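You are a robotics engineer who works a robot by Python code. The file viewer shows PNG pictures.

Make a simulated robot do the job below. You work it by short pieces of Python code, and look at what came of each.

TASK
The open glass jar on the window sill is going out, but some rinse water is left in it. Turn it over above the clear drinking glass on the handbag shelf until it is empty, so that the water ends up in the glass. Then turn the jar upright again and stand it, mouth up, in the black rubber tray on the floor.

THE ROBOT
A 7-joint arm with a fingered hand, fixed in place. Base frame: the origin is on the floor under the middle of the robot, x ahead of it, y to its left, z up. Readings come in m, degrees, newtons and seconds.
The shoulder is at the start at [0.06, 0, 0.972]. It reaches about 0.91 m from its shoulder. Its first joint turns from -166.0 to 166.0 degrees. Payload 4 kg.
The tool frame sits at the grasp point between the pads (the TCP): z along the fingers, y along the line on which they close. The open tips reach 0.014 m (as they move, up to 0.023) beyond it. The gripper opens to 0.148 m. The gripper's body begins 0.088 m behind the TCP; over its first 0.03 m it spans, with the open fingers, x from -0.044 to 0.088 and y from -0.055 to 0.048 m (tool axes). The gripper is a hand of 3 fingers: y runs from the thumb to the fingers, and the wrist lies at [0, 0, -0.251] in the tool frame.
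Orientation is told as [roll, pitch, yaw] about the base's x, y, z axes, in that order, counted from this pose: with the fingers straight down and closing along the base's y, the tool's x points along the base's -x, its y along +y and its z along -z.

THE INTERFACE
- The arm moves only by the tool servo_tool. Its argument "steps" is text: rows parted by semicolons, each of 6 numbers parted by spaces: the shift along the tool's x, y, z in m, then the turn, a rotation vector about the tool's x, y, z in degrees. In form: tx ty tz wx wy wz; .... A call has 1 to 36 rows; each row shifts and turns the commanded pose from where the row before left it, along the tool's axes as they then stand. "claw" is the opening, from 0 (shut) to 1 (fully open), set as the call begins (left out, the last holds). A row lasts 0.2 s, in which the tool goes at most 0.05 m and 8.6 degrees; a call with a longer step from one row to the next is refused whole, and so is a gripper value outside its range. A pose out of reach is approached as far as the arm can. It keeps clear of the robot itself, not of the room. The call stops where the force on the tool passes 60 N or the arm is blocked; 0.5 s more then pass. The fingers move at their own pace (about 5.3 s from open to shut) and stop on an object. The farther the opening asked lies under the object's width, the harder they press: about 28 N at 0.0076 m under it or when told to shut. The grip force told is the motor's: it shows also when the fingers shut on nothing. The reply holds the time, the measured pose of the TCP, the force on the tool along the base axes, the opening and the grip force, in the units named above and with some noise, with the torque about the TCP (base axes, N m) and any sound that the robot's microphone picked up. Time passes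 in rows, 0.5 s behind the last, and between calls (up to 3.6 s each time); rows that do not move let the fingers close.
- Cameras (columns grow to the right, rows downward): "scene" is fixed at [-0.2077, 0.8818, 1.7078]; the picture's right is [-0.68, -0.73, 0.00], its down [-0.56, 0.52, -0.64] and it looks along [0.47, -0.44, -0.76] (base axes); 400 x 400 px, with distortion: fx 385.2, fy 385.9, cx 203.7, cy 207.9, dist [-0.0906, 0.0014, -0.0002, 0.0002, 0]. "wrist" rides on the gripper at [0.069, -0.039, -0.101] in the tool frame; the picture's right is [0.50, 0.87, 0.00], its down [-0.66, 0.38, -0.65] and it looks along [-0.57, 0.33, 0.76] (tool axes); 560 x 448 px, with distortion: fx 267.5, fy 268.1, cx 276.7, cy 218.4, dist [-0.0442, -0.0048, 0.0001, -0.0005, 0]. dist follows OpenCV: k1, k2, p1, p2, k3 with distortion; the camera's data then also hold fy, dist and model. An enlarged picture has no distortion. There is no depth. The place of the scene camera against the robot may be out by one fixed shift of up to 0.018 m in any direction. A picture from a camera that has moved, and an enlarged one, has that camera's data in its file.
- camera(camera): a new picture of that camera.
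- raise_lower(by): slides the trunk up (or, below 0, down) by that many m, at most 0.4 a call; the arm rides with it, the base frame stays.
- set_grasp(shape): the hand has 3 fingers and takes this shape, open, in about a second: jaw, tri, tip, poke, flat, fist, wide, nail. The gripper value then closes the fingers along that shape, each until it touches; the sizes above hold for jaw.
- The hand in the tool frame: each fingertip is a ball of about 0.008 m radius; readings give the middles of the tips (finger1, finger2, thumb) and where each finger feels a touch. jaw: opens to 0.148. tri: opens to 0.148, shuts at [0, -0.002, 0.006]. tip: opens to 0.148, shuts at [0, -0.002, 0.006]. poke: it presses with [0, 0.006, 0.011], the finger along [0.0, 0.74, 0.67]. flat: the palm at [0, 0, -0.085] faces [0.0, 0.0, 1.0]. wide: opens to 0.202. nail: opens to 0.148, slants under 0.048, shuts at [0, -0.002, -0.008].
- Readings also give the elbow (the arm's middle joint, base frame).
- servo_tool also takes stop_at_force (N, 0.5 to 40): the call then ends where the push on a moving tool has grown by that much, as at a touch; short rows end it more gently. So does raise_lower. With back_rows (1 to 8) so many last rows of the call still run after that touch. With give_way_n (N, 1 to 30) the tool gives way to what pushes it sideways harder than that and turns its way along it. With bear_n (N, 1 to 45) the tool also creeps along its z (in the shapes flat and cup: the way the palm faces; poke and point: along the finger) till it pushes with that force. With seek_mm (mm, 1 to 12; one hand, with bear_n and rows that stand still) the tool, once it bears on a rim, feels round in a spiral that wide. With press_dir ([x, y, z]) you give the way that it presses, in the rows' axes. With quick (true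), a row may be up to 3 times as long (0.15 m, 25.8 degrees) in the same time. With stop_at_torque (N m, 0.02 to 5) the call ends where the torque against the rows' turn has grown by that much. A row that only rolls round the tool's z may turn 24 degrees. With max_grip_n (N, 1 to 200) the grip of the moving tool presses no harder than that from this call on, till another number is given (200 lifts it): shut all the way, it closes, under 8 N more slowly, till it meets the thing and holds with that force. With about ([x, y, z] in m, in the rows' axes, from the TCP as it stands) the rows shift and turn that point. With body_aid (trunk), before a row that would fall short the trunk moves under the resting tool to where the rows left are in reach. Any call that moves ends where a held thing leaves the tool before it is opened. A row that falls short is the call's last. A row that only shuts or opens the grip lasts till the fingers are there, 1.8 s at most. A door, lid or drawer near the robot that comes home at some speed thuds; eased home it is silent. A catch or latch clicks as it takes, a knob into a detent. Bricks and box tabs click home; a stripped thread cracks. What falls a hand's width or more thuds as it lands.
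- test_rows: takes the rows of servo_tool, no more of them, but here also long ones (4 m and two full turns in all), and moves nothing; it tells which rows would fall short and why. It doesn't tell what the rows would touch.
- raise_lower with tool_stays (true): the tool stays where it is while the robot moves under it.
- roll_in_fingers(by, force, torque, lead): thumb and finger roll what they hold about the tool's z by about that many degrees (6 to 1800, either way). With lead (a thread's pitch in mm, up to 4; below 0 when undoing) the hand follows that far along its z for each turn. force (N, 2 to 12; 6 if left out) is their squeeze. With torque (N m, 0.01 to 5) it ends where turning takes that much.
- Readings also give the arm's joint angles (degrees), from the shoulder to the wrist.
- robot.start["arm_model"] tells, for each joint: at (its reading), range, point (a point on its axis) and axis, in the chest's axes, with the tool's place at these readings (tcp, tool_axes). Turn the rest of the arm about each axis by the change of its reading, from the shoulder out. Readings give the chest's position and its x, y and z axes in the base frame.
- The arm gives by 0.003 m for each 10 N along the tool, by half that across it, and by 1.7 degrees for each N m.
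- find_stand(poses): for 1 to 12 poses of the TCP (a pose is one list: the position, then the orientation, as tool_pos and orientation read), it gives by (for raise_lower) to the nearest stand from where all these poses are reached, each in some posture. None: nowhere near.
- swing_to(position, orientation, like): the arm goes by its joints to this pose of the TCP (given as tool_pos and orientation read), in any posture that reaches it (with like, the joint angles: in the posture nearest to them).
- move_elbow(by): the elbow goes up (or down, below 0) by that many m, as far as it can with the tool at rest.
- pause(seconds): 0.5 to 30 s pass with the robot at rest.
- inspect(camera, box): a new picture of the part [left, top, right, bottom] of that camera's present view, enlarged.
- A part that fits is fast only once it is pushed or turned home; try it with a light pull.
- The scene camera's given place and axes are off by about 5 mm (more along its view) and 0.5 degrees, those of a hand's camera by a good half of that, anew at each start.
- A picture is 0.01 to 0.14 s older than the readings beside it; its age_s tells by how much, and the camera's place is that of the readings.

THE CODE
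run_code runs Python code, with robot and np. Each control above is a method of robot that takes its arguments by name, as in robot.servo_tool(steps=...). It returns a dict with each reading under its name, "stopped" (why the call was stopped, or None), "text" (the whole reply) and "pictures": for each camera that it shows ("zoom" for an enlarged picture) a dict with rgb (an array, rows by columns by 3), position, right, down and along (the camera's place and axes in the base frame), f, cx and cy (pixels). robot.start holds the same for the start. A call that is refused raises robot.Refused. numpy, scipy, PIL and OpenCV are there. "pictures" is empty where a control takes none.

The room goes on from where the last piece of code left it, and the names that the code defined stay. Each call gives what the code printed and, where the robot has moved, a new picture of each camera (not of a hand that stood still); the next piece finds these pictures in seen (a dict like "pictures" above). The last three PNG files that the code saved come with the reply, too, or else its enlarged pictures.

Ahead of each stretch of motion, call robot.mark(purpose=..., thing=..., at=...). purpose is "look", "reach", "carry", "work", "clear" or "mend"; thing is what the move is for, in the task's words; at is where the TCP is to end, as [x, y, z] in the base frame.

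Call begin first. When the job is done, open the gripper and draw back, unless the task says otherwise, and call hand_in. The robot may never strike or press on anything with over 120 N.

Request:
begin()

```text
The code runs in /workdir/runs/start0.
time_s: 0.0
tool_pos: [0.0695, 0.391, 1.208]
orientation: [0.0, 0.0, 0.1]
contact_force: [-0.9, -0.4, -0.9]
torque: [-0.02, 0.02, 0.0]
grip_width: 0.148
grip_force: 0.2
shape: jaw
fingertips: [[0.0708, 0.0413, 0.0055], [-0.071, 0.0411, 0.0059], [0.0004, -0.082, 0.0065]]
joint angles: [-86.0, 12.9, 3.7, 52.6, -0.9, 114.5, -0.8]
elbow: [0.0642, 0.1095, 1.2935]
trunk travel left (down, up): [-0.407, 0.183]
chest position: [0.0011, -0.0005, 0.9713]
chest axes: [[1.0, 0.0002, 0.0], [-0.0002, 1.0, -0.0002], [0.0, 0.0002, 1.0]]
at 0 s; pictures: scene, wrist
```

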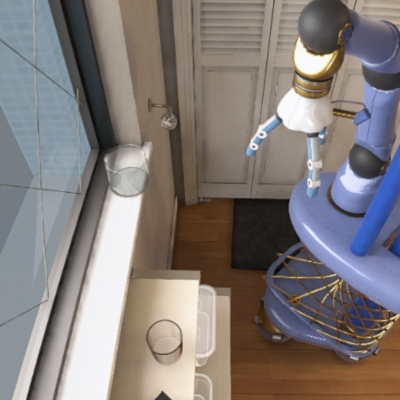

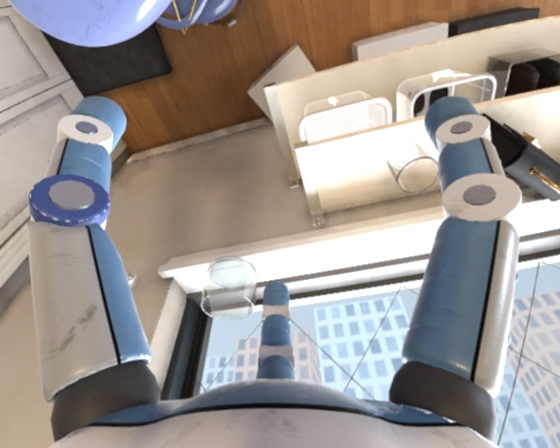

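```python
s=robot.start
for k,v in s.items():
    if k not in('pictures','text'): print(k,v)
for c,p in s['pictures'].items():
    print(c,{k:v for k,v in p.items() if k!='rgb'})
from PIL import Image
def save(p,n,sc=1):
    im=Image.fromarray(np.asarray(p['rgb']).astype('uint8'))
    if sc!=1: im=im.resize((int(im.width*sc),int(im.height*sc)),Image.LANCZOS)
    im.save(n)
z1=robot.inspect(camera='scene',box=[0,0,400,400])['pictures']['zoom']
print({k:v for k,v in z1.items() if k!='rgb'},z1['rgb'].shape)
z2=robot.inspect(camera='wrist',box=[0,0,560,448])['pictures']['zoom']
print({k:v for k,v in z2.items() if k!='rgb'},z2['rgb'].shape)
save(z1,'a.png',2);save(z2,'b.png',2)
```

```text
stopped None
time_s 0.0
tool_pos [0.0695, 0.391, 1.208]
orientation [0.0, 0.0, 0.1]
contact_force [-0.9, -0.4, -0.9]
torque [-0.02, 0.02, 0.0]
grip_width 0.148
grip_force 0.2
shape jaw
fingertips [[0.0708, 0.0413, 0.0055], [-0.071, 0.0411, 0.0059], [0.0004, -0.082, 0.0065]]
joint angles [-86.0, 12.9, 3.7, 52.6, -0.9, 114.5, -0.8]
elbow [0.0642, 0.1095, 1.2935]
trunk travel left (down, up) [-0.407, 0.183]
chest position [0.0011, -0.0005, 0.9713]
chest axes [[1.0, 0.0002, 0.0], [-0.0002, 1.0, -0.0002], [0.0, 0.0002, 1.0]]
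arm_model {'at': [-85.97, 12.91, 3.75, 52.58, -0.92, 114.51, -0.81], 'range': [[-164.0, 164.0], [-84.0, 118.0], [-147.0, 147.0], [2.0, 147.0], [-164.0, 164.0], [-115.0, 115.0], [-172.0, 172.0]], 'point': [[0.06, -0.0001, -0.1617], [0.06, -0.0002, 0.0002], [0.0616, 0.0223, 0.0986], [0.0655, 0.1104, 0.3202], [0.0671, 0.1894, 0.3963], [0.0698, 0.3894, 0.4877], [0.0698, 0.3894, 0.4177]], 'axis': [[0.0, 0.0002, -1.0], [-0.9975, 0.0703, 0.0001], [0.0158, 0.2228, 0.9747], [-0.9999, 0.0066, 0.0147], [0.0121, 0.9096, 0.4153], [-0.9999, 0.0133, 0.0001], [-0.0001, 0.0004, -1.0]], 'slides': [False, False, False, False, False, False, False], 'tcp': [0.0697, 0.3895, 0.237], 'tool_axes': [[-1.0, -0.0008, 0.0001], [-0.0008, 1.0, 0.0004], [-0.0001, 0.0004, -1.0]]}
scene {'position': array([-0.2077,  0.8818,  1.7078]), 'right': array([-0.6825, -0.7308,  0.    ]), 'down': array([-0.5587,  0.5218, -0.6446]), 'along': array([ 0.4711, -0.44  , -0.7645]), 'f': 385.2, 'cx': 203.7, 'cy': 207.9, 'fy': 385.9, 'dist': array([-0.0906,  0.0014, -0.0002,  0.0002,  0.    ]), 'model': 'radial', 'age_s': 0.101}
wrist {'position': array([1.0000e-03, 3.5120e-01, 1.3105e+00]), 'right': array([-5.011e-01,  8.654e-01, -3.000e-04]), 'down': array([0.6546, 0.3793, 0.6539]), 'along': array([ 0.566 ,  0.3275, -0.7566]), 'f': 267.5, 'cx': 276.7, 'cy': 218.4, 'fy': 268.1, 'dist': array([-0.0442, -0.0048,  0.0001, -0.0005,  0.    ]), 'model': 'radial', 'age_s': 0.027}
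{'position': array([-0.2077,  0.8818,  1.7078]), 'right': array([-0.6825, -0.7308,  0.    ]), 'down': array([-0.5587,  0.5218, -0.6446]), 'along': array([ 0.4711, -0.44  , -0.7645]), 'f': 363.6, 'cx': 203.9, 'cy': 208.2, 'age_s': 0.101} (400, 400, 3)
{'position': array([1.0000e-03, 3.5120e-01, 1.3105e+00]), 'right': array([-5.011e-01,  8.654e-01, -3.000e-04]), 'down': array([0.6546, 0.3793, 0.6539]), 'along': array([ 0.566 ,  0.3275, -0.7566]), 'f': 229.6, 'cx': 274.2, 'cy': 215.9, 'age_s': 0.027} (445, 560, 3)
at 0 s; pictures: a.png, b.png
```

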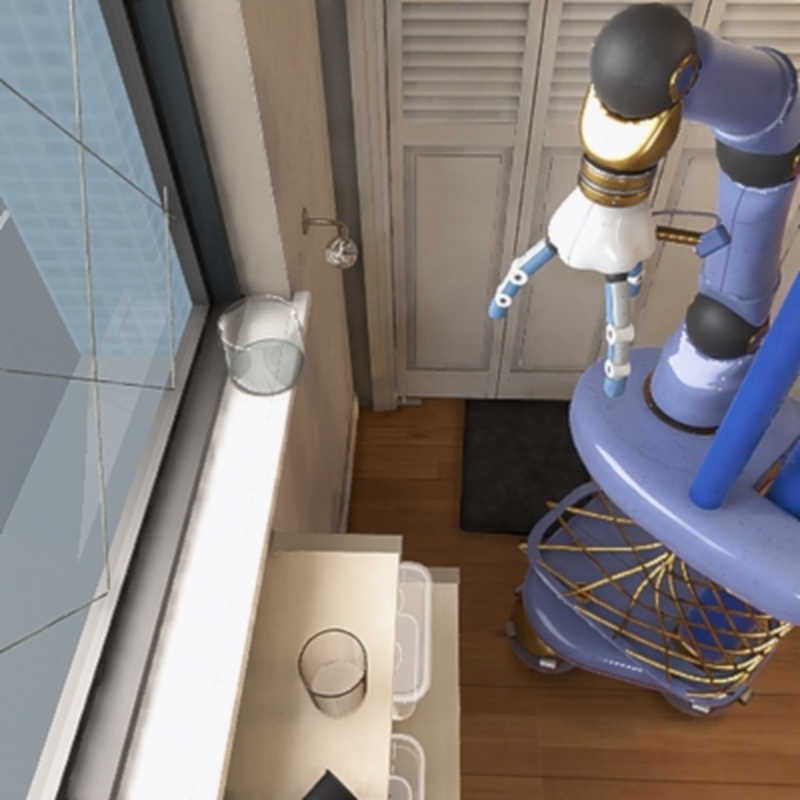

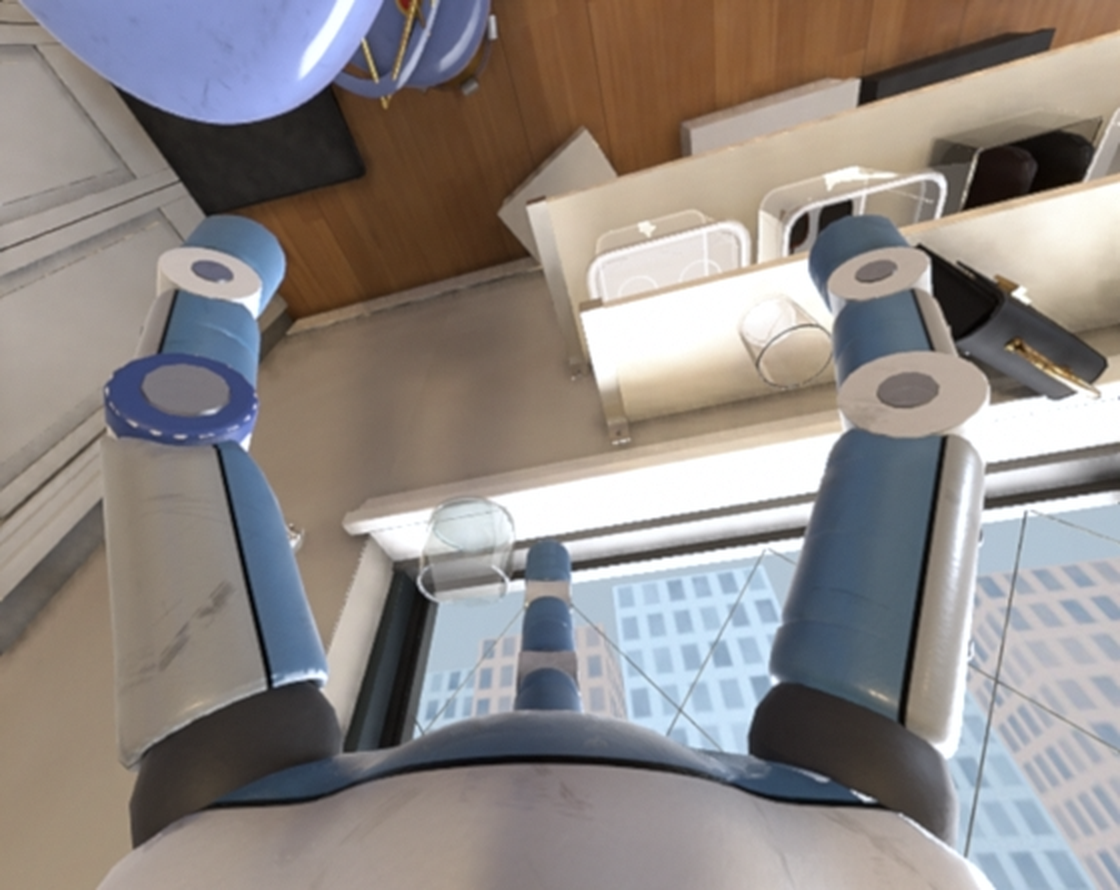

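```python
def zoom(cam,box): return robot.inspect(camera=cam,box=box)['pictures']['zoom']
def meta(p): return {k:v for k,v in p.items() if k!='rgb'}
js=zoom('scene',[90,130,170,210]); jw=zoom('wrist',[180,240,280,330])
print(meta(js),js['rgb'].shape);print(meta(jw),jw['rgb'].shape)
save(js,'a.png',2);save(jw,'b.png',2)
```

```text
{'position': array([-0.2077,  0.8818,  1.7078]), 'right': array([-0.6825, -0.7308,  0.    ]), 'down': array([-0.5587,  0.5218, -0.6446]), 'along': array([ 0.4711, -0.44  , -0.7645]), 'f': 1893.8, 'cx': 565.7, 'cy': 388.0, 'age_s': 0.101} (400, 400, 3)
{'position': array([1.0000e-03, 3.5120e-01, 1.3105e+00]), 'right': array([-5.011e-01,  8.654e-01, -3.000e-04]), 'down': array([0.6546, 0.3793, 0.6539]), 'along': array([ 0.566 ,  0.3275, -0.7566]), 'f': 1304.6, 'cx': 510.6, 'cy': -105.3, 'age_s': 0.027} (445, 560, 3)
at 0 s; pictures: a.png, b.png
```

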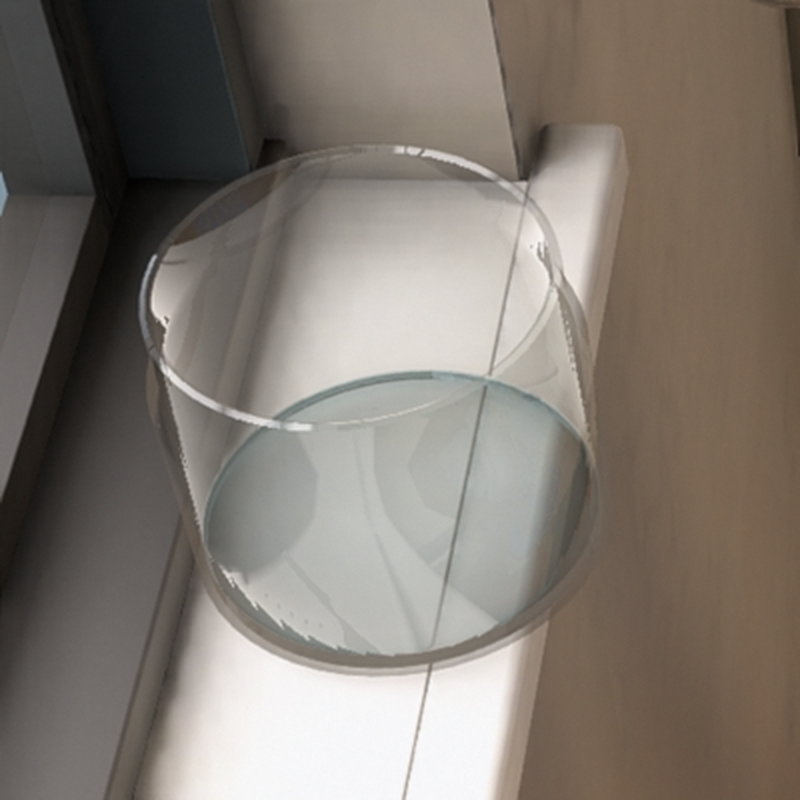

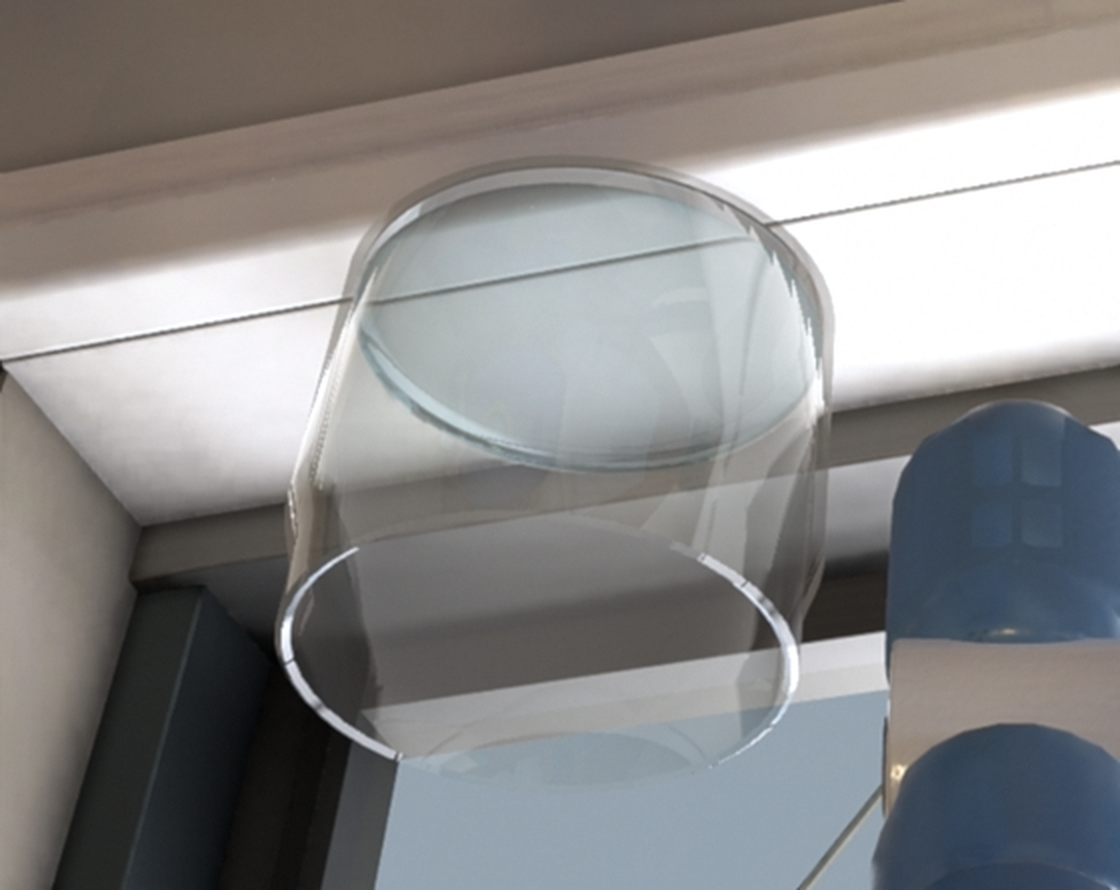

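```python
gs=zoom('scene',[130,305,200,375]); gw=zoom('wrist',[365,120,465,210])
print(meta(gs),gs['rgb'].shape);print(meta(gw),gw['rgb'].shape)
save(gs,'a.png',2);save(gw,'b.png',2)
```

```text
{'position': array([-0.2077,  0.8818,  1.7078]), 'right': array([-0.6825, -0.7308,  0.    ]), 'down': array([-0.5587,  0.5218, -0.6446]), 'along': array([ 0.4711, -0.44  , -0.7645]), 'f': 2111.5, 'cx': 416.5, 'cy': -534.5, 'age_s': 0.101} (400, 400, 3)
{'position': array([1.0000e-03, 3.5120e-01, 1.3105e+00]), 'right': array([-5.011e-01,  8.654e-01, -3.000e-04]), 'down': array([0.6546, 0.3793, 0.6539]), 'along': array([ 0.566 ,  0.3275, -0.7566]), 'f': 1280.4, 'cx': -398.4, 'cy': 485.9, 'age_s': 0.027} (445, 560, 3)
at 0 s; pictures: a.png, b.png
```

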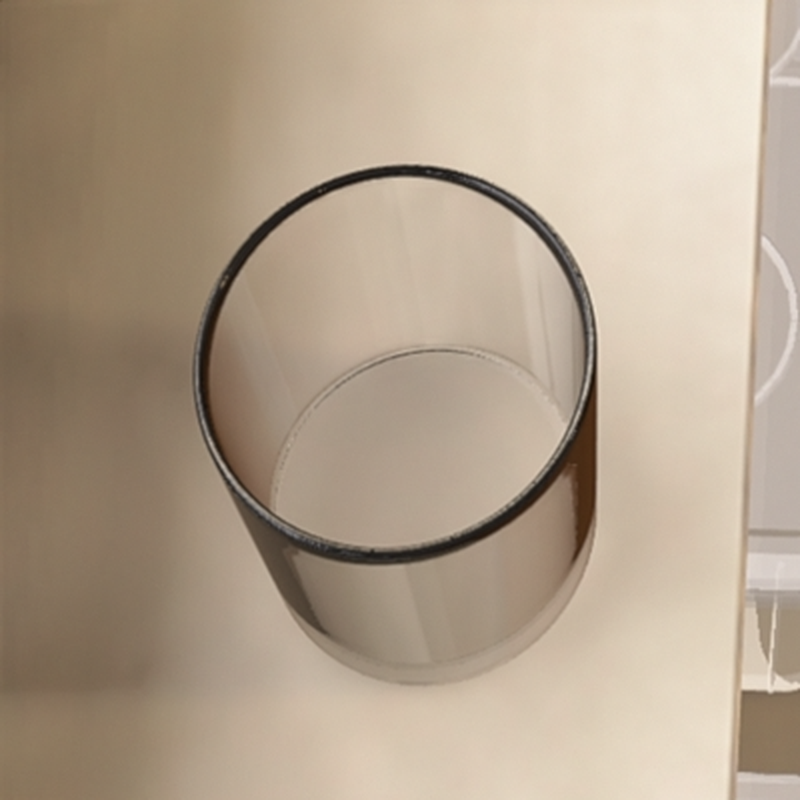

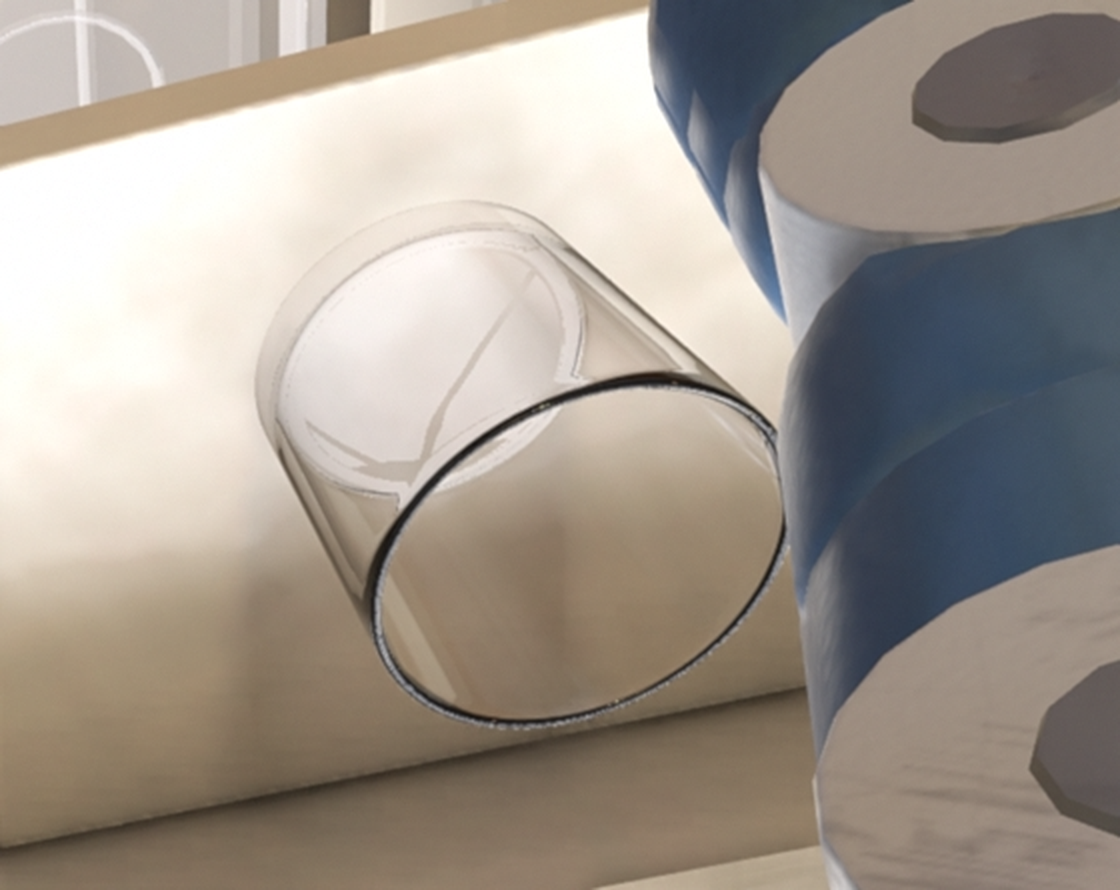

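```python
ts=zoom('scene',[200,175,320,295]); tw=zoom('wrist',[20,0,200,144])
print(meta(ts),ts['rgb'].shape);print(meta(tw),tw['rgb'].shape)
def gam(p,g=0.5): 
    q=dict(p); q['rgb']=(255*(np.asarray(p['rgb'])/255.)**g); return q
save(gam(ts),'a.png',2);save(gam(tw),'b.png',2)
```

```text
{'position': array([-0.2077,  0.8818,  1.7078]), 'right': array([-0.6825, -0.7308,  0.    ]), 'down': array([-0.5587,  0.5218, -0.6446]), 'along': array([ 0.4711, -0.44  , -0.7645]), 'f': 1267.2, 'cx': 12.2, 'cy': 109.3, 'age_s': 0.101} (400, 400, 3)
{'position': array([1.0000e-03, 3.5120e-01, 1.3105e+00]), 'right': array([-5.011e-01,  8.654e-01, -3.000e-04]), 'down': array([0.6546, 0.3793, 0.6539]), 'along': array([ 0.566 ,  0.3275, -0.7566]), 'f': 705.9, 'cx': 759.9, 'cy': 642.7, 'age_s': 0.027} (445, 560, 3)
at 0 s; pictures: a.png, b.png
```

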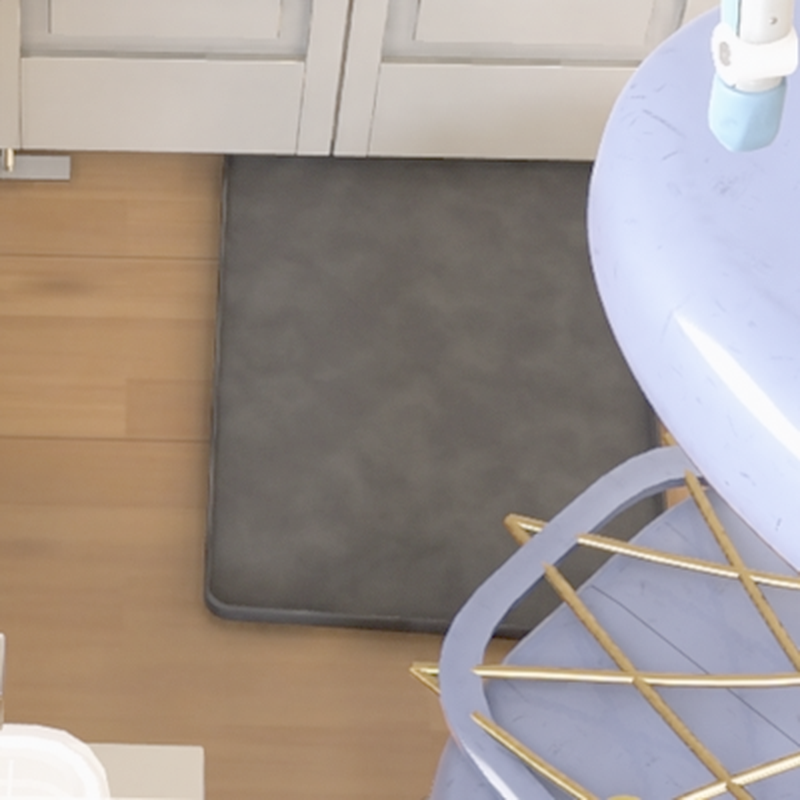

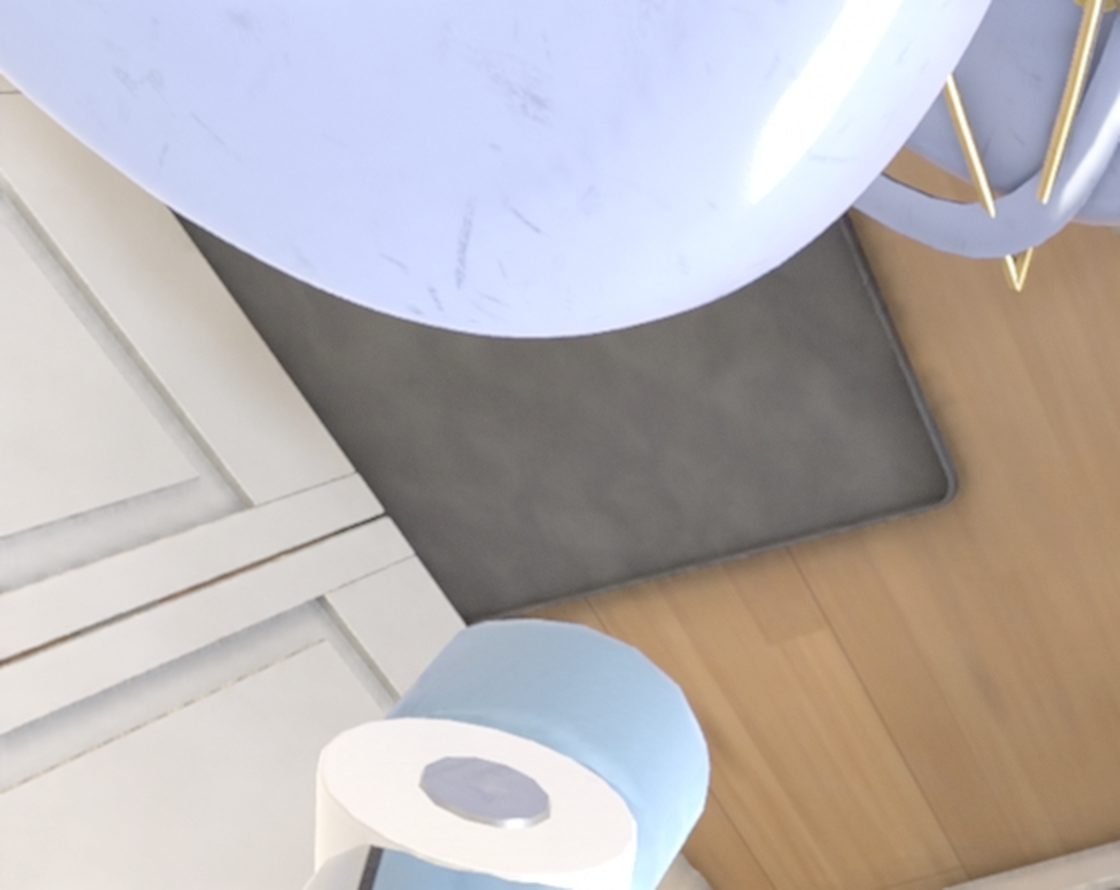

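```python
from scipy.optimize import least_squares
from scipy.spatial.transform import Rotation as Rot
import cv2
np.set_printoptions(precision=4,suppress=True,linewidth=150)
def ray(p,u,v,sc=2):
    u=(u+0.5)/sc-0.5; v=(v+0.5)/sc-0.5
    if 'dist' in p:
        K=np.array([[p['f'],0,p['cx']],[0,p['fy'],p['cy']],[0,0,1]])
        x,y=cv2.undistortPoints(np.array([[[u,v]]],float),K,np.array(p['dist']))[0,0]
    else: x,y=(u-p['cx'])/p['f'],(v-p['cy'])/p['f']
    d=np.array(p['along'])+x*np.array(p['right'])+y*np.array(p['down'])
    return np.array(p['position']),d/np.linalg.norm(d)
def proj(p,X,sc=2):
    X=np.atleast_2d(X)-np.array(p['position'])
    z=X@p['along']; x=X@p['right']/z; y=X@p['down']/z
    if 'dist' in p:
        k1,k2,p1,p2,k3=p['dist']; r2=x*x+y*y; s=1+k1*r2+k2*r2*r2
        x,y=x*s+2*p1*x*y+p2*(r2+2*x*x), y*s+p1*(r2+2*y*y)+2*p2*x*y
    u=p['f']*x+p['cx']; v=p.get('fy',p['f'])*y+p['cy']
    return np.c_[(u+0.5)*sc-0.5,(v+0.5)*sc-0.5]
def atz(p,u,v,z,sc=2):
    o,d=ray(p,u,v,sc); return o+d*(z-o[2])/d[2]
def tri(*rs):
    A=np.zeros((3,3));b=np.zeros(3)
    for o,d in rs:
        M=np.eye(3)-np.outer(d,d);A+=M;b+=M@o
    X=np.linalg.solve(A,b)
    return X,[round(float(np.linalg.norm(np.cross(X-o,d))),4) for o,d in rs]
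def fitcirc(obs,x0):
    def res(x):
        r=[]
        for p,pts in obs:
            for u,v in pts:
                P=atz(p,u,v,x[2]); r.append(np.hypot(*(P[:2]-x[:2]))-x[3])
        return r
    s=least_squares(res,x0); return s.x,np.array(s.fun)
jr_s=[(139,305),(152,255),(200,200),(280,160),(400,145),(480,166),(540,210),(563,265),(300,431),(220,414),(165,372),(400,418),(487,381)]
jr_w=[(276,637),(295,590),(357,546),(705,553),(770,597),(801,665),(775,727),(715,768),(400,762),(330,724),(287,672)]
print('jar rim',fitcirc([(js,jr_s),(jw,jr_w)],[0.4,0.6,1.1,0.05]))
gr_s=[(193,372),(218,277),(315,187),(410,164),(510,193),(580,275),(597,345),(570,455),(480,535),(380,563),(280,541),(215,465)]
gr_w=[(368,600),(398,508),(480,435),(560,393),(660,372),(750,402),(788,550),(720,645),(620,708),(520,729),(430,708),(380,655)]
print('glass rim',fitcirc([(gs,gr_s),(gw,gr_w)],[0.1,0.7,0.9,0.04]))
print('tray corner',tri(ray(ts,209,603),ray(tw,955,497)))
print('tray/door',tri(ray(ts,333,156),ray(tw,385,515)))
print('sill inner corner',tri(ray(js,527,181),ray(jw,3,362)))
print('shelf corner',tri(ray(z1,401,537),ray(z2,580,303)))
print('shelf2 corner',tri(ray(z1,459,569),ray(z2,527,203)))
print('sill tip',tri(ray(z1,311,293),ray(z2,343,522)))
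for uv in [(226,156),(207,605),(520,630),(660,430),(668,500),(0,148),(590,160)]:
    print(uv,atz(ts,*uv,0.015))
```

```text
jar rim (array([0.4936, 0.5162, 1.0096, 0.0562]), array([ 0.0002,  0.001 ,  0.0019,  0.0022,  0.0024,  0.0014,  0.0011,  0.0011, -0.0006,  0.0001, -0.0005, -0.002 , -0.0013, -0.001 , -0.001 ,
       -0.001 ,  0.0022,  0.002 ,  0.0004, -0.0008, -0.0012, -0.0025, -0.0021, -0.002 ]))
glass rim (array([0.0953, 0.7225, 0.8731, 0.0408]), array([-0.0023, -0.0027, -0.0027, -0.0015, -0.0003,  0.0009,  0.0019,  0.003 ,  0.0019,  0.0018,  0.0014, -0.0012,  0.0016,  0.0014, -0.0013,
       -0.0021, -0.0022, -0.0035, -0.002 , -0.0001,  0.0018,  0.0025,  0.0021,  0.0016]))
tray corner (array([0.4376, 0.0959, 0.0718]), [0.0057, 0.0057])
tray/door (array([ 0.6331, -0.2468,  0.1511]), [0.0041, 0.0041])
sill inner corner (array([0.5899, 0.3979, 0.9137]), [0.0018, 0.0018])
shelf corner (array([0.2021, 0.5108, 0.7749]), [0.003, 0.003])
shelf2 corner (array([0.1703, 0.4138, 0.6052]), [0.002, 0.002])
sill tip (array([0.5899, 0.3589, 0.9104]), [0.0026, 0.0026])
(226, 156) [ 0.7668 -0.2739  0.015 ]
(207, 605) [0.4536 0.0712 0.015 ]
(520, 630) [ 0.2738 -0.0886  0.015 ]
(660, 430) [ 0.317  -0.3177  0.015 ]
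(668, 500) [ 0.2702 -0.2676  0.015 ]
(0, 148) [ 0.9115 -0.133   0.015 ]
(590, 160) [ 0.5421 -0.5075  0.015 ]
at 0 s; pictures: none, as the robot has not moved
```

```python
R0=np.diag([-1.,1,-1])
def Rof(o): return Rot.from_euler('xyz',o,degrees=True).as_matrix()@R0
def ori(R): return Rot.from_matrix(R@R0.T).as_euler('xyz',degrees=True)
from PIL import ImageDraw
def draw(p,n,pts=(),lines=(),sc=2,g=1):
    im=Image.fromarray((255*(np.asarray(p['rgb'])/255.)**g).astype('uint8')); im=im.resize((im.width*sc,im.height*sc),Image.LANCZOS)
    d=ImageDraw.Draw(im)
    for P in pts:
        u,v=proj(p,P,sc)[0]; d.ellipse([u-3,v-3,u+3,v+3],outline=(255,0,0))
    for L in lines:
        d.line([tuple(x) for x in proj(p,L,sc)],fill=(255,0,0),width=1)
    im.save(n)
def circ(c,r,R=np.eye(3),n=72):
    a=np.linspace(0,2*np.pi,n+1); return np.array(c)+r*(np.outer(np.cos(a),R[:,0])+np.outer(np.sin(a),R[:,1]))
Ps=np.array(s['tool_pos']);Rs=Rof(s['orientation'])
tips=[Ps+Rs@np.array(t) for t in s['fingertips']]
hs=zoom('scene',[235,70,375,210])
print(proj(hs,np.array(tips)))
draw(hs,'a.png',tips+[Ps+Rs@np.array([0,0,z]) for z in (0,-0.085,-0.136,-0.181)]+[np.array(z2['position'])])
hs2=zoom('scene',[280,0,400,120]); draw(hs2,'b.png',[Ps+Rs@np.array([0,0,z]) for z in (-0.136,-0.181,-0.251)]+[np.array(s['elbow'])])
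```

```text
[[412.1188 709.9144]
 [ 85.6372 493.1282]
 [460.3325 434.6719]]
at 0 s; pictures: a.png, b.png
```

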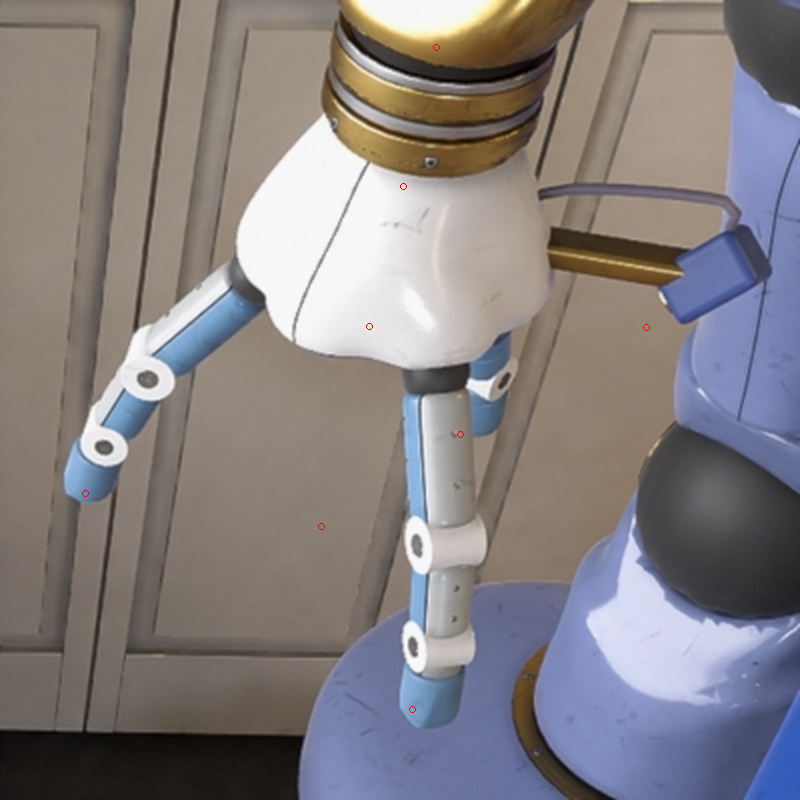

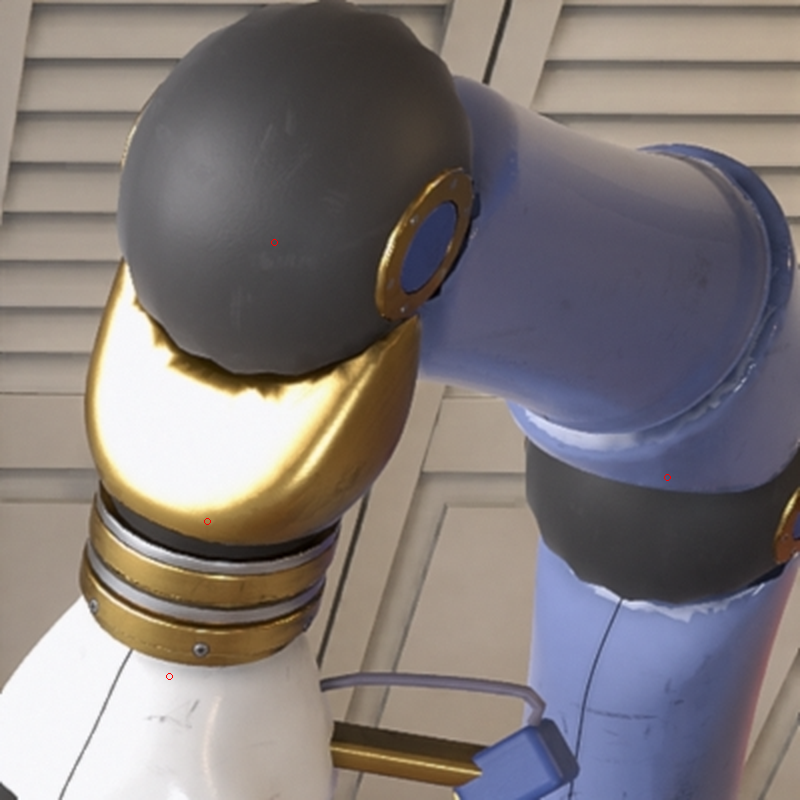

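```python
ss=zoom('scene',[110,255,250,400]); sw=zoom('wrist',[240,70,450,238]); bw=zoom('wrist',[410,90,560,215])
save(ss,'a.png',2);save(sw,'b.png',2);save(bw,'c.png',2)
print(proj(z2,np.array(tips)))
```

```text
[[855.1963 254.1896]
 [549.5935 557.5165]
 [246.3277 249.9037]]
at 0 s; pictures: a.png, b.png, c.png
```

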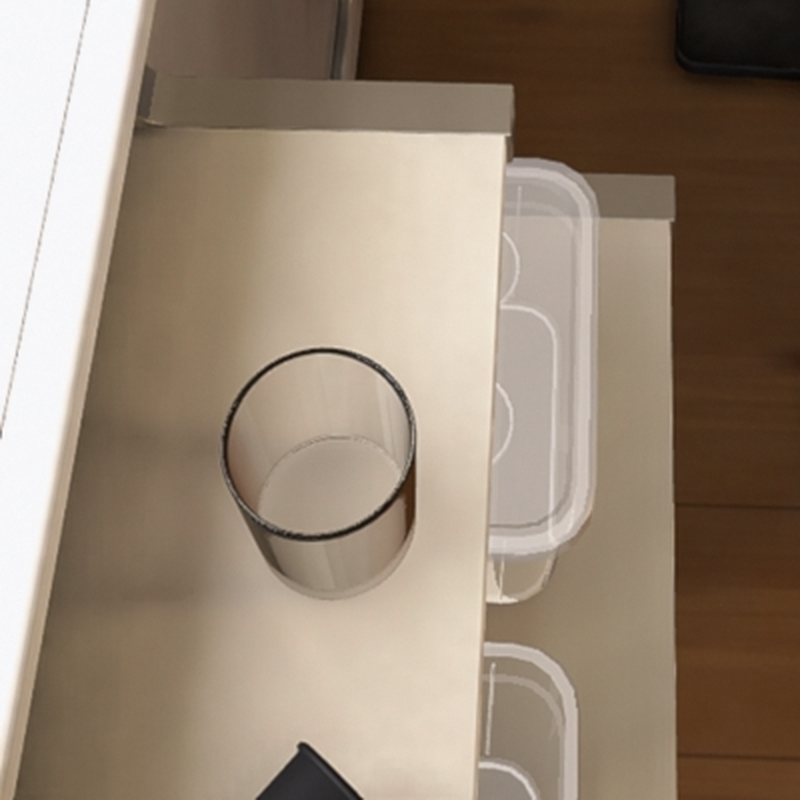

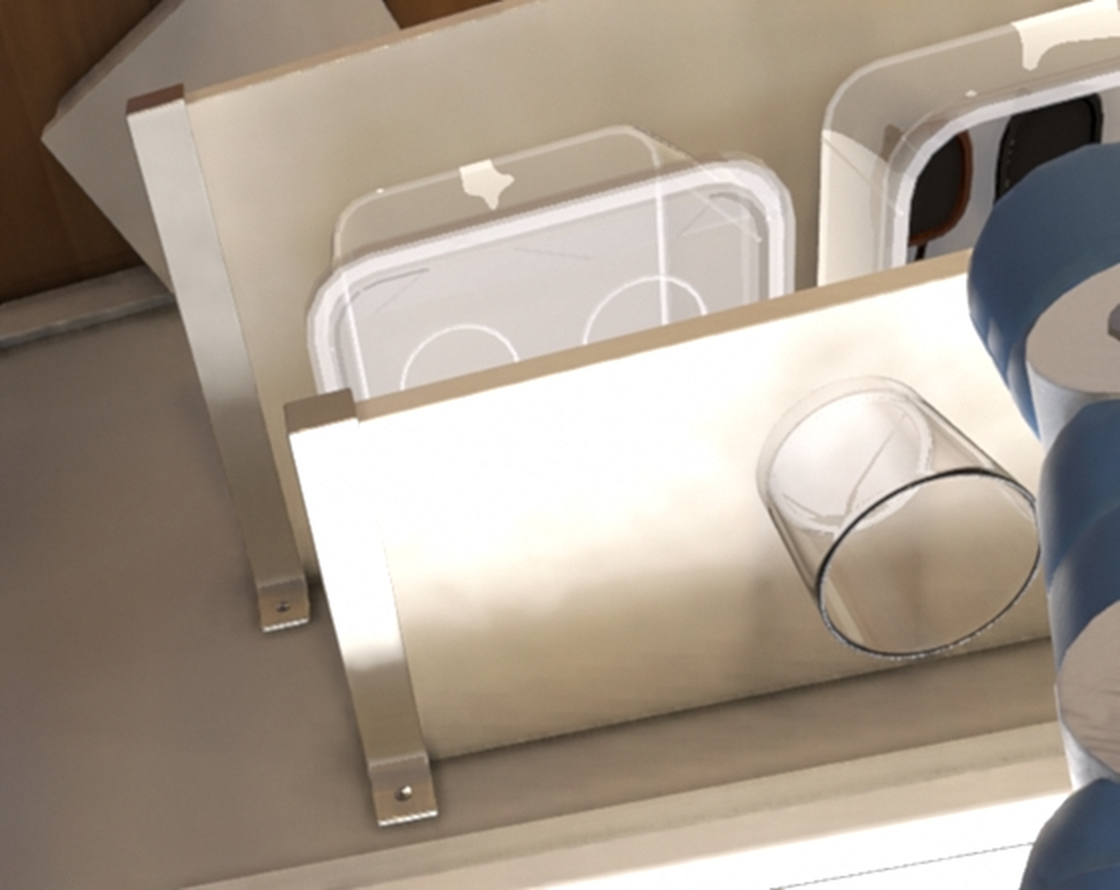

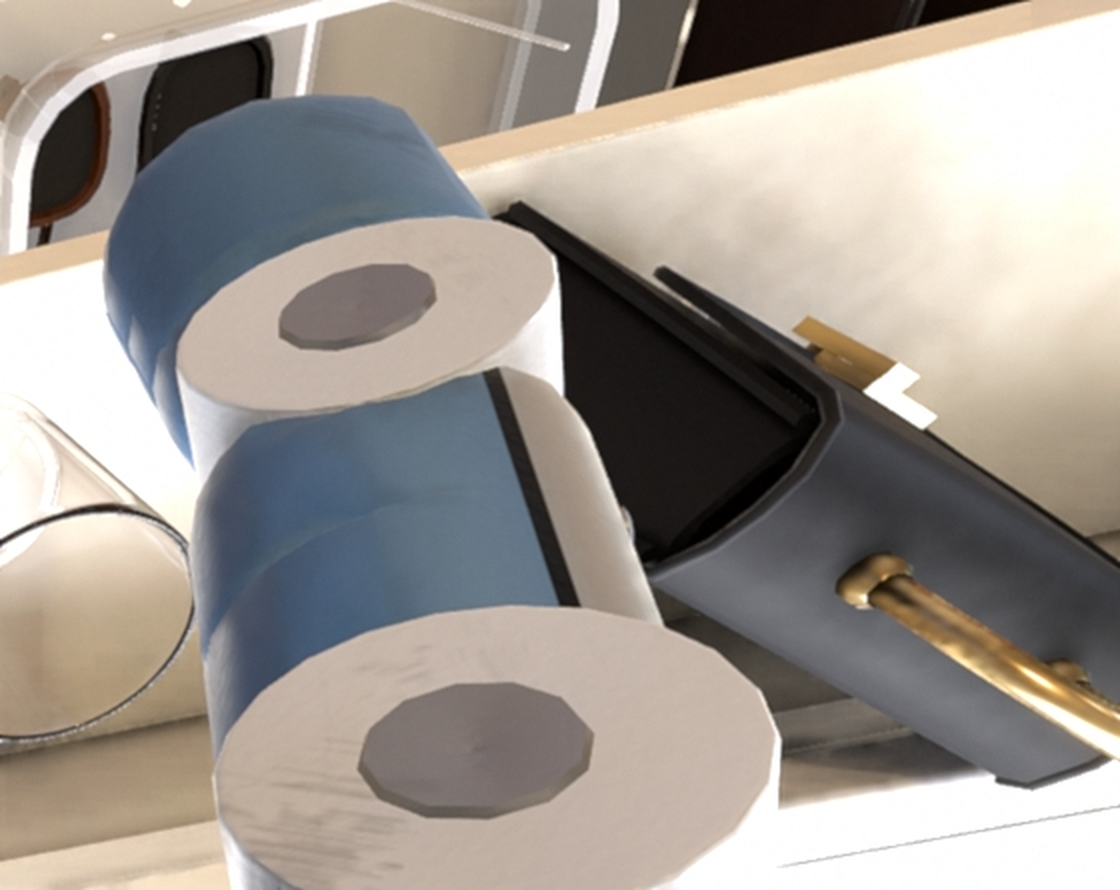

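```python
ws=zoom('scene',[60,80,190,210]); ww=zoom('wrist',[115,235,295,380])
save(ws,'a.png',2);save(ww,'b.png',2)
draw(z2,'c.png',tips)
```

```text
at 0 s; pictures: a.png, b.png, c.png
```

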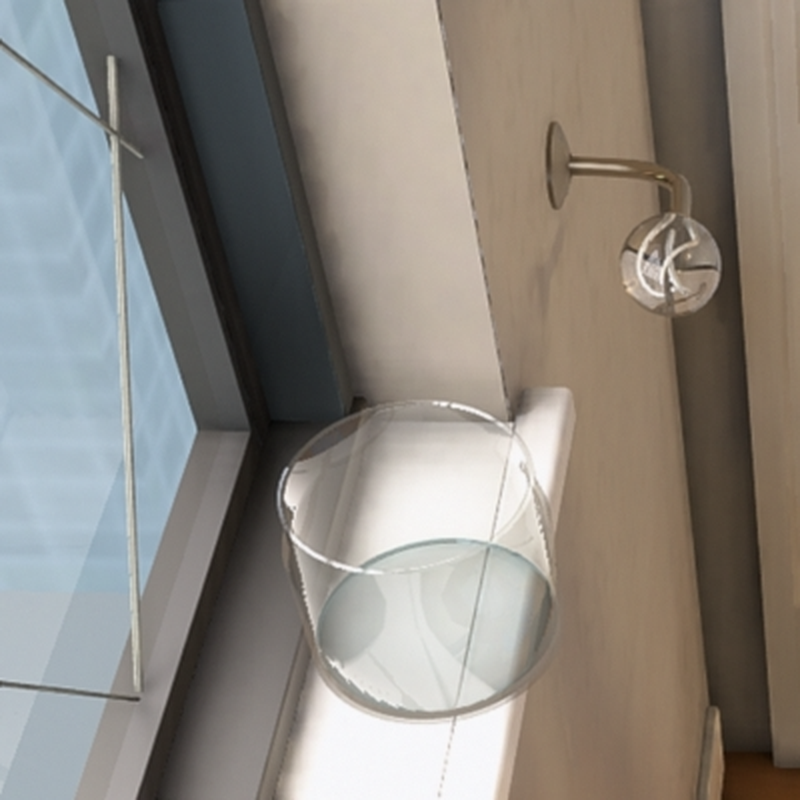

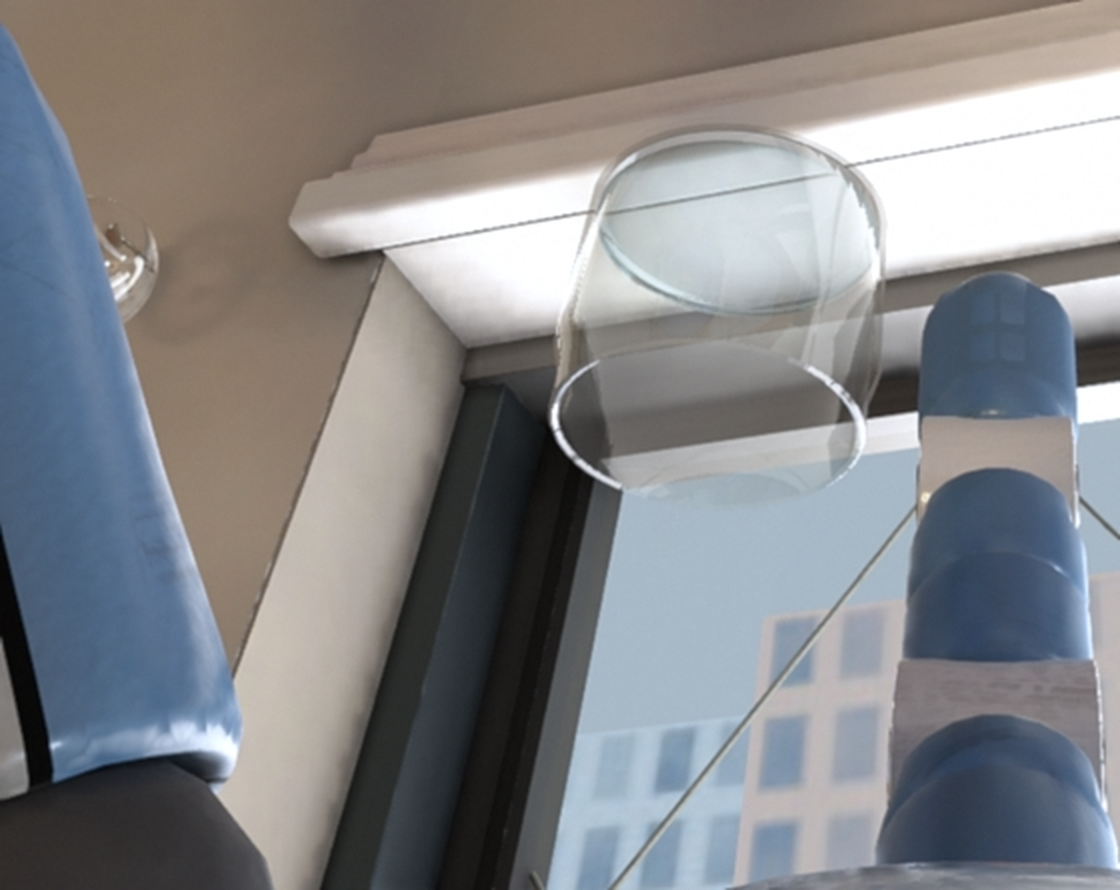

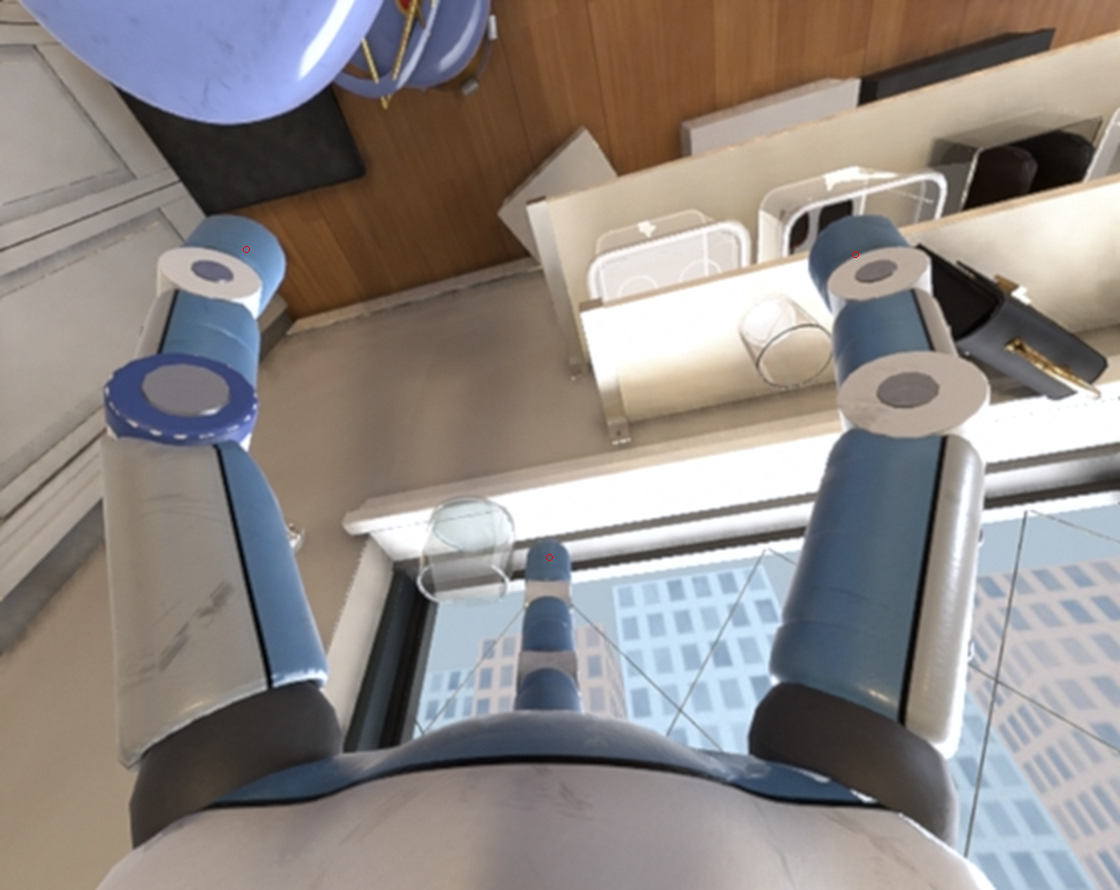

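```python
SC=np.array(z1['position'])
def fix(p,c):
    cc=c[:6] if np.allclose(p['position'],SC) else c[6:12]
    A=np.c_[p['right'],p['down'],p['along']]
    q=dict(p); q['position']=np.array(p['position'])+A@cc[:3]
    B=A@Rot.from_rotvec(cc[3:6]).as_matrix()
    q['right'],q['down'],q['along']=B.T
    return q
def angres(p,uv,X):
    return (proj(p,X)[0]-np.array(uv))/(2*p['f'])
known=[(hs,(429,706),tips[0],.002),(hs,(88,482),tips[1],.002),(hs,(484,417),tips[2],.002),(hs2,(296,188),Ps+Rs@np.array([0,0,-.251]),.003),
       (z2,(548,556),tips[1],.008),(z2,(853,253),tips[0],.015),(z2,(243,253),tips[2],.015)]
ties={'tray':[(ts,(209,603)),(tw,(953,497))],'door':[(ts,(333,156)),(tw,(385,515))],'door2':[(ts,(304,62)),(tw,(250,503))][:0],
 'sillc':[(js,(527,181)),(jw,(3,362))],'sh1':[(ss,(514,85)),(sw,(290,434))],'sh1b':[(ss,(513,133)),(sw,(357,418))],
 'sh2':[(ss,(675,176)),(sw,(128,115))],'sh2b':[(ss,(675,220)),(sw,(184,98))],'frame':[(js,(250,181)),(jw,(204,587))]}
ties={k:v for k,v in ties.items() if v}
circles={'jar':([(js,jr_s),(jw,jr_w)],[0.49,0.51,1.01,0.056]),'glass':([(gs,gr_s),(gw,gr_w)],[0.095,0.72,0.87,0.04])}
def bundle():
    tk=list(ties);ck=list(circles)
    x0=np.r_[np.zeros(12),np.concatenate([tri(*[ray(p,*uv) for p,uv in ties[k]])[0] for k in tk]),np.concatenate([circles[k][1] for k in ck])]
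    def res(x):
        c=x[:12]; r=list(c/np.r_[[.012]*3,[np.radians(.4)]*3,[.002]*3,[np.radians(.25)]*3])
        for p,uv,X,sg in known: r+=list(angres(fix(p,c),uv,X)/sg)
        for i,k in enumerate(tk):
            for p,uv in ties[k]: r+=list(angres(fix(p,c),uv,x[12+3*i:15+3*i])/0.0012)
        for i,k in enumerate(ck):
            C=x[12+3*len(tk)+4*i:][:4]
            for p,pts in circles[k][0]:
                q=fix(p,c)
                for u,v in pts:
                    P=atz(q,u,v,C[2]); r.append((np.hypot(*(P[:2]-C[:2]))-C[3])/0.001)
        return np.array(r)
    so=least_squares(res,x0); x=so.x; sd=np.sqrt(np.diag(np.linalg.inv(so.jac.T@so.jac)))
    print('cost',so.cost,len(so.fun),'max',abs(so.fun).max());print('scene',x[:3],np.degrees(x[3:6]),'wrist',x[6:9],np.degrees(x[9:12]))
    out={}
    for i,k in enumerate(tk): out[k]=x[12+3*i:15+3*i];print(k,out[k],sd[12+3*i:15+3*i])
    for i,k in enumerate(ck): j=12+3*len(tk)+4*i; out[k]=x[j:j+4];print(k,out[k],sd[j:j+4])
    return x[:12],out
cal,G=bundle()
F=lambda p:fix(p,cal)
zs=G['sillc'][2]
a=atz(F(ww),386,249,zs);b=atz(F(ww),1119,119,zs);c_=atz(F(bw),1119,806,zs)
print(a,b,c_); U=(c_-a)/np.linalg.norm(c_-a); N=np.array([U[1],-U[0],0]); print(U,N,np.degrees(np.arctan2(N[1],N[0])))
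def wn(X): X=np.array(X[:3]); return np.array([X@U,X@N,X[2]])
for k in G: print(k,wn(G[k]))
print('sill back',wn(atz(F(jw),143,525,zs)),'front',wn(atz(F(js),530,700,zs)))
print('glass pane corner',wn(tri(ray(F(ws),197,431),ray(F(ww),628,475))[0]))
print('bag corner',tri(ray(F(ss),302,744),ray(F(bw),650,578)))
zsh=G['sh1'][2]-0.003
print('shelf front',wn(atz(F(ss),503,140,zsh)),wn(atz(F(ss),476,790,zsh)),'back',wn(atz(F(sw),700,712,zsh)))
```

```text
cost 10.183437396922955 106 max 1.9455981899073156
scene [ 0.0055 -0.0008  0.0233] [-0.0854 -0.4002  0.1947] wrist [ 0.0004  0.0003 -0.0006] [0.1082 0.0585 0.0627]
tray [0.4505 0.0899 0.0446] [0.0095 0.0081 0.0246]
door [ 0.6716 -0.2827  0.0818] [0.021  0.0222 0.0381]
sillc [0.587  0.3986 0.9122] [0.0051 0.0022 0.0041]
sh1 [0.2018 0.514  0.7919] [0.0023 0.0017 0.0045]
sh1b [0.1818 0.5333 0.7931] [0.0021 0.0018 0.0044]
sh2 [0.1727 0.416  0.612 ] [0.0027 0.0021 0.0071]
sh2b [0.1534 0.4355 0.6103] [0.0025 0.002  0.0069]
frame [0.6292 0.469  0.9297] [0.0052 0.0023 0.0039]
jar [0.488  0.5158 1.0107 0.0553] [0.0033 0.0018 0.0027 0.0004]
glass [0.0954 0.7179 0.8795 0.0398] [0.0017 0.0022 0.0033 0.0003]
[0.5861 0.3995 0.9122] [0.3687 0.6166 0.9122] [-0.0264  1.0082  0.9122]
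[-0.7093  0.7049  0.    ] [0.7049 0.7093 0.    ] 45.17843778253487
tray [-0.2562  0.3813  0.0446]
door [-0.6756  0.2729  0.0818]
sillc [-0.1354  0.6965  0.9122]
sh1 [0.2192 0.5069 0.7919]
sh1b [0.247  0.5065 0.7931]
sh2 [0.1708 0.4168 0.612 ]
sh2b [0.1982 0.417  0.6103]
frame [-0.1158  0.7762  0.9297]
jar [0.0174 0.7099 1.0107]
glass [0.4384 0.5764 0.8795]
sill back [-0.1349  0.7694  0.9122] front [0.0765 0.6669 0.9122]
glass pane corner [-0.0861  0.8398  0.9442]
bag corner (array([-0.0009,  0.798 ,  0.9254]), [0.0002, 0.0002])
shelf front [0.2488 0.5113 0.7889] [0.5441 0.5098 0.7889] back [0.3779 0.7004 0.7889]
at 0 s; pictures: none, as the robot has not moved
```

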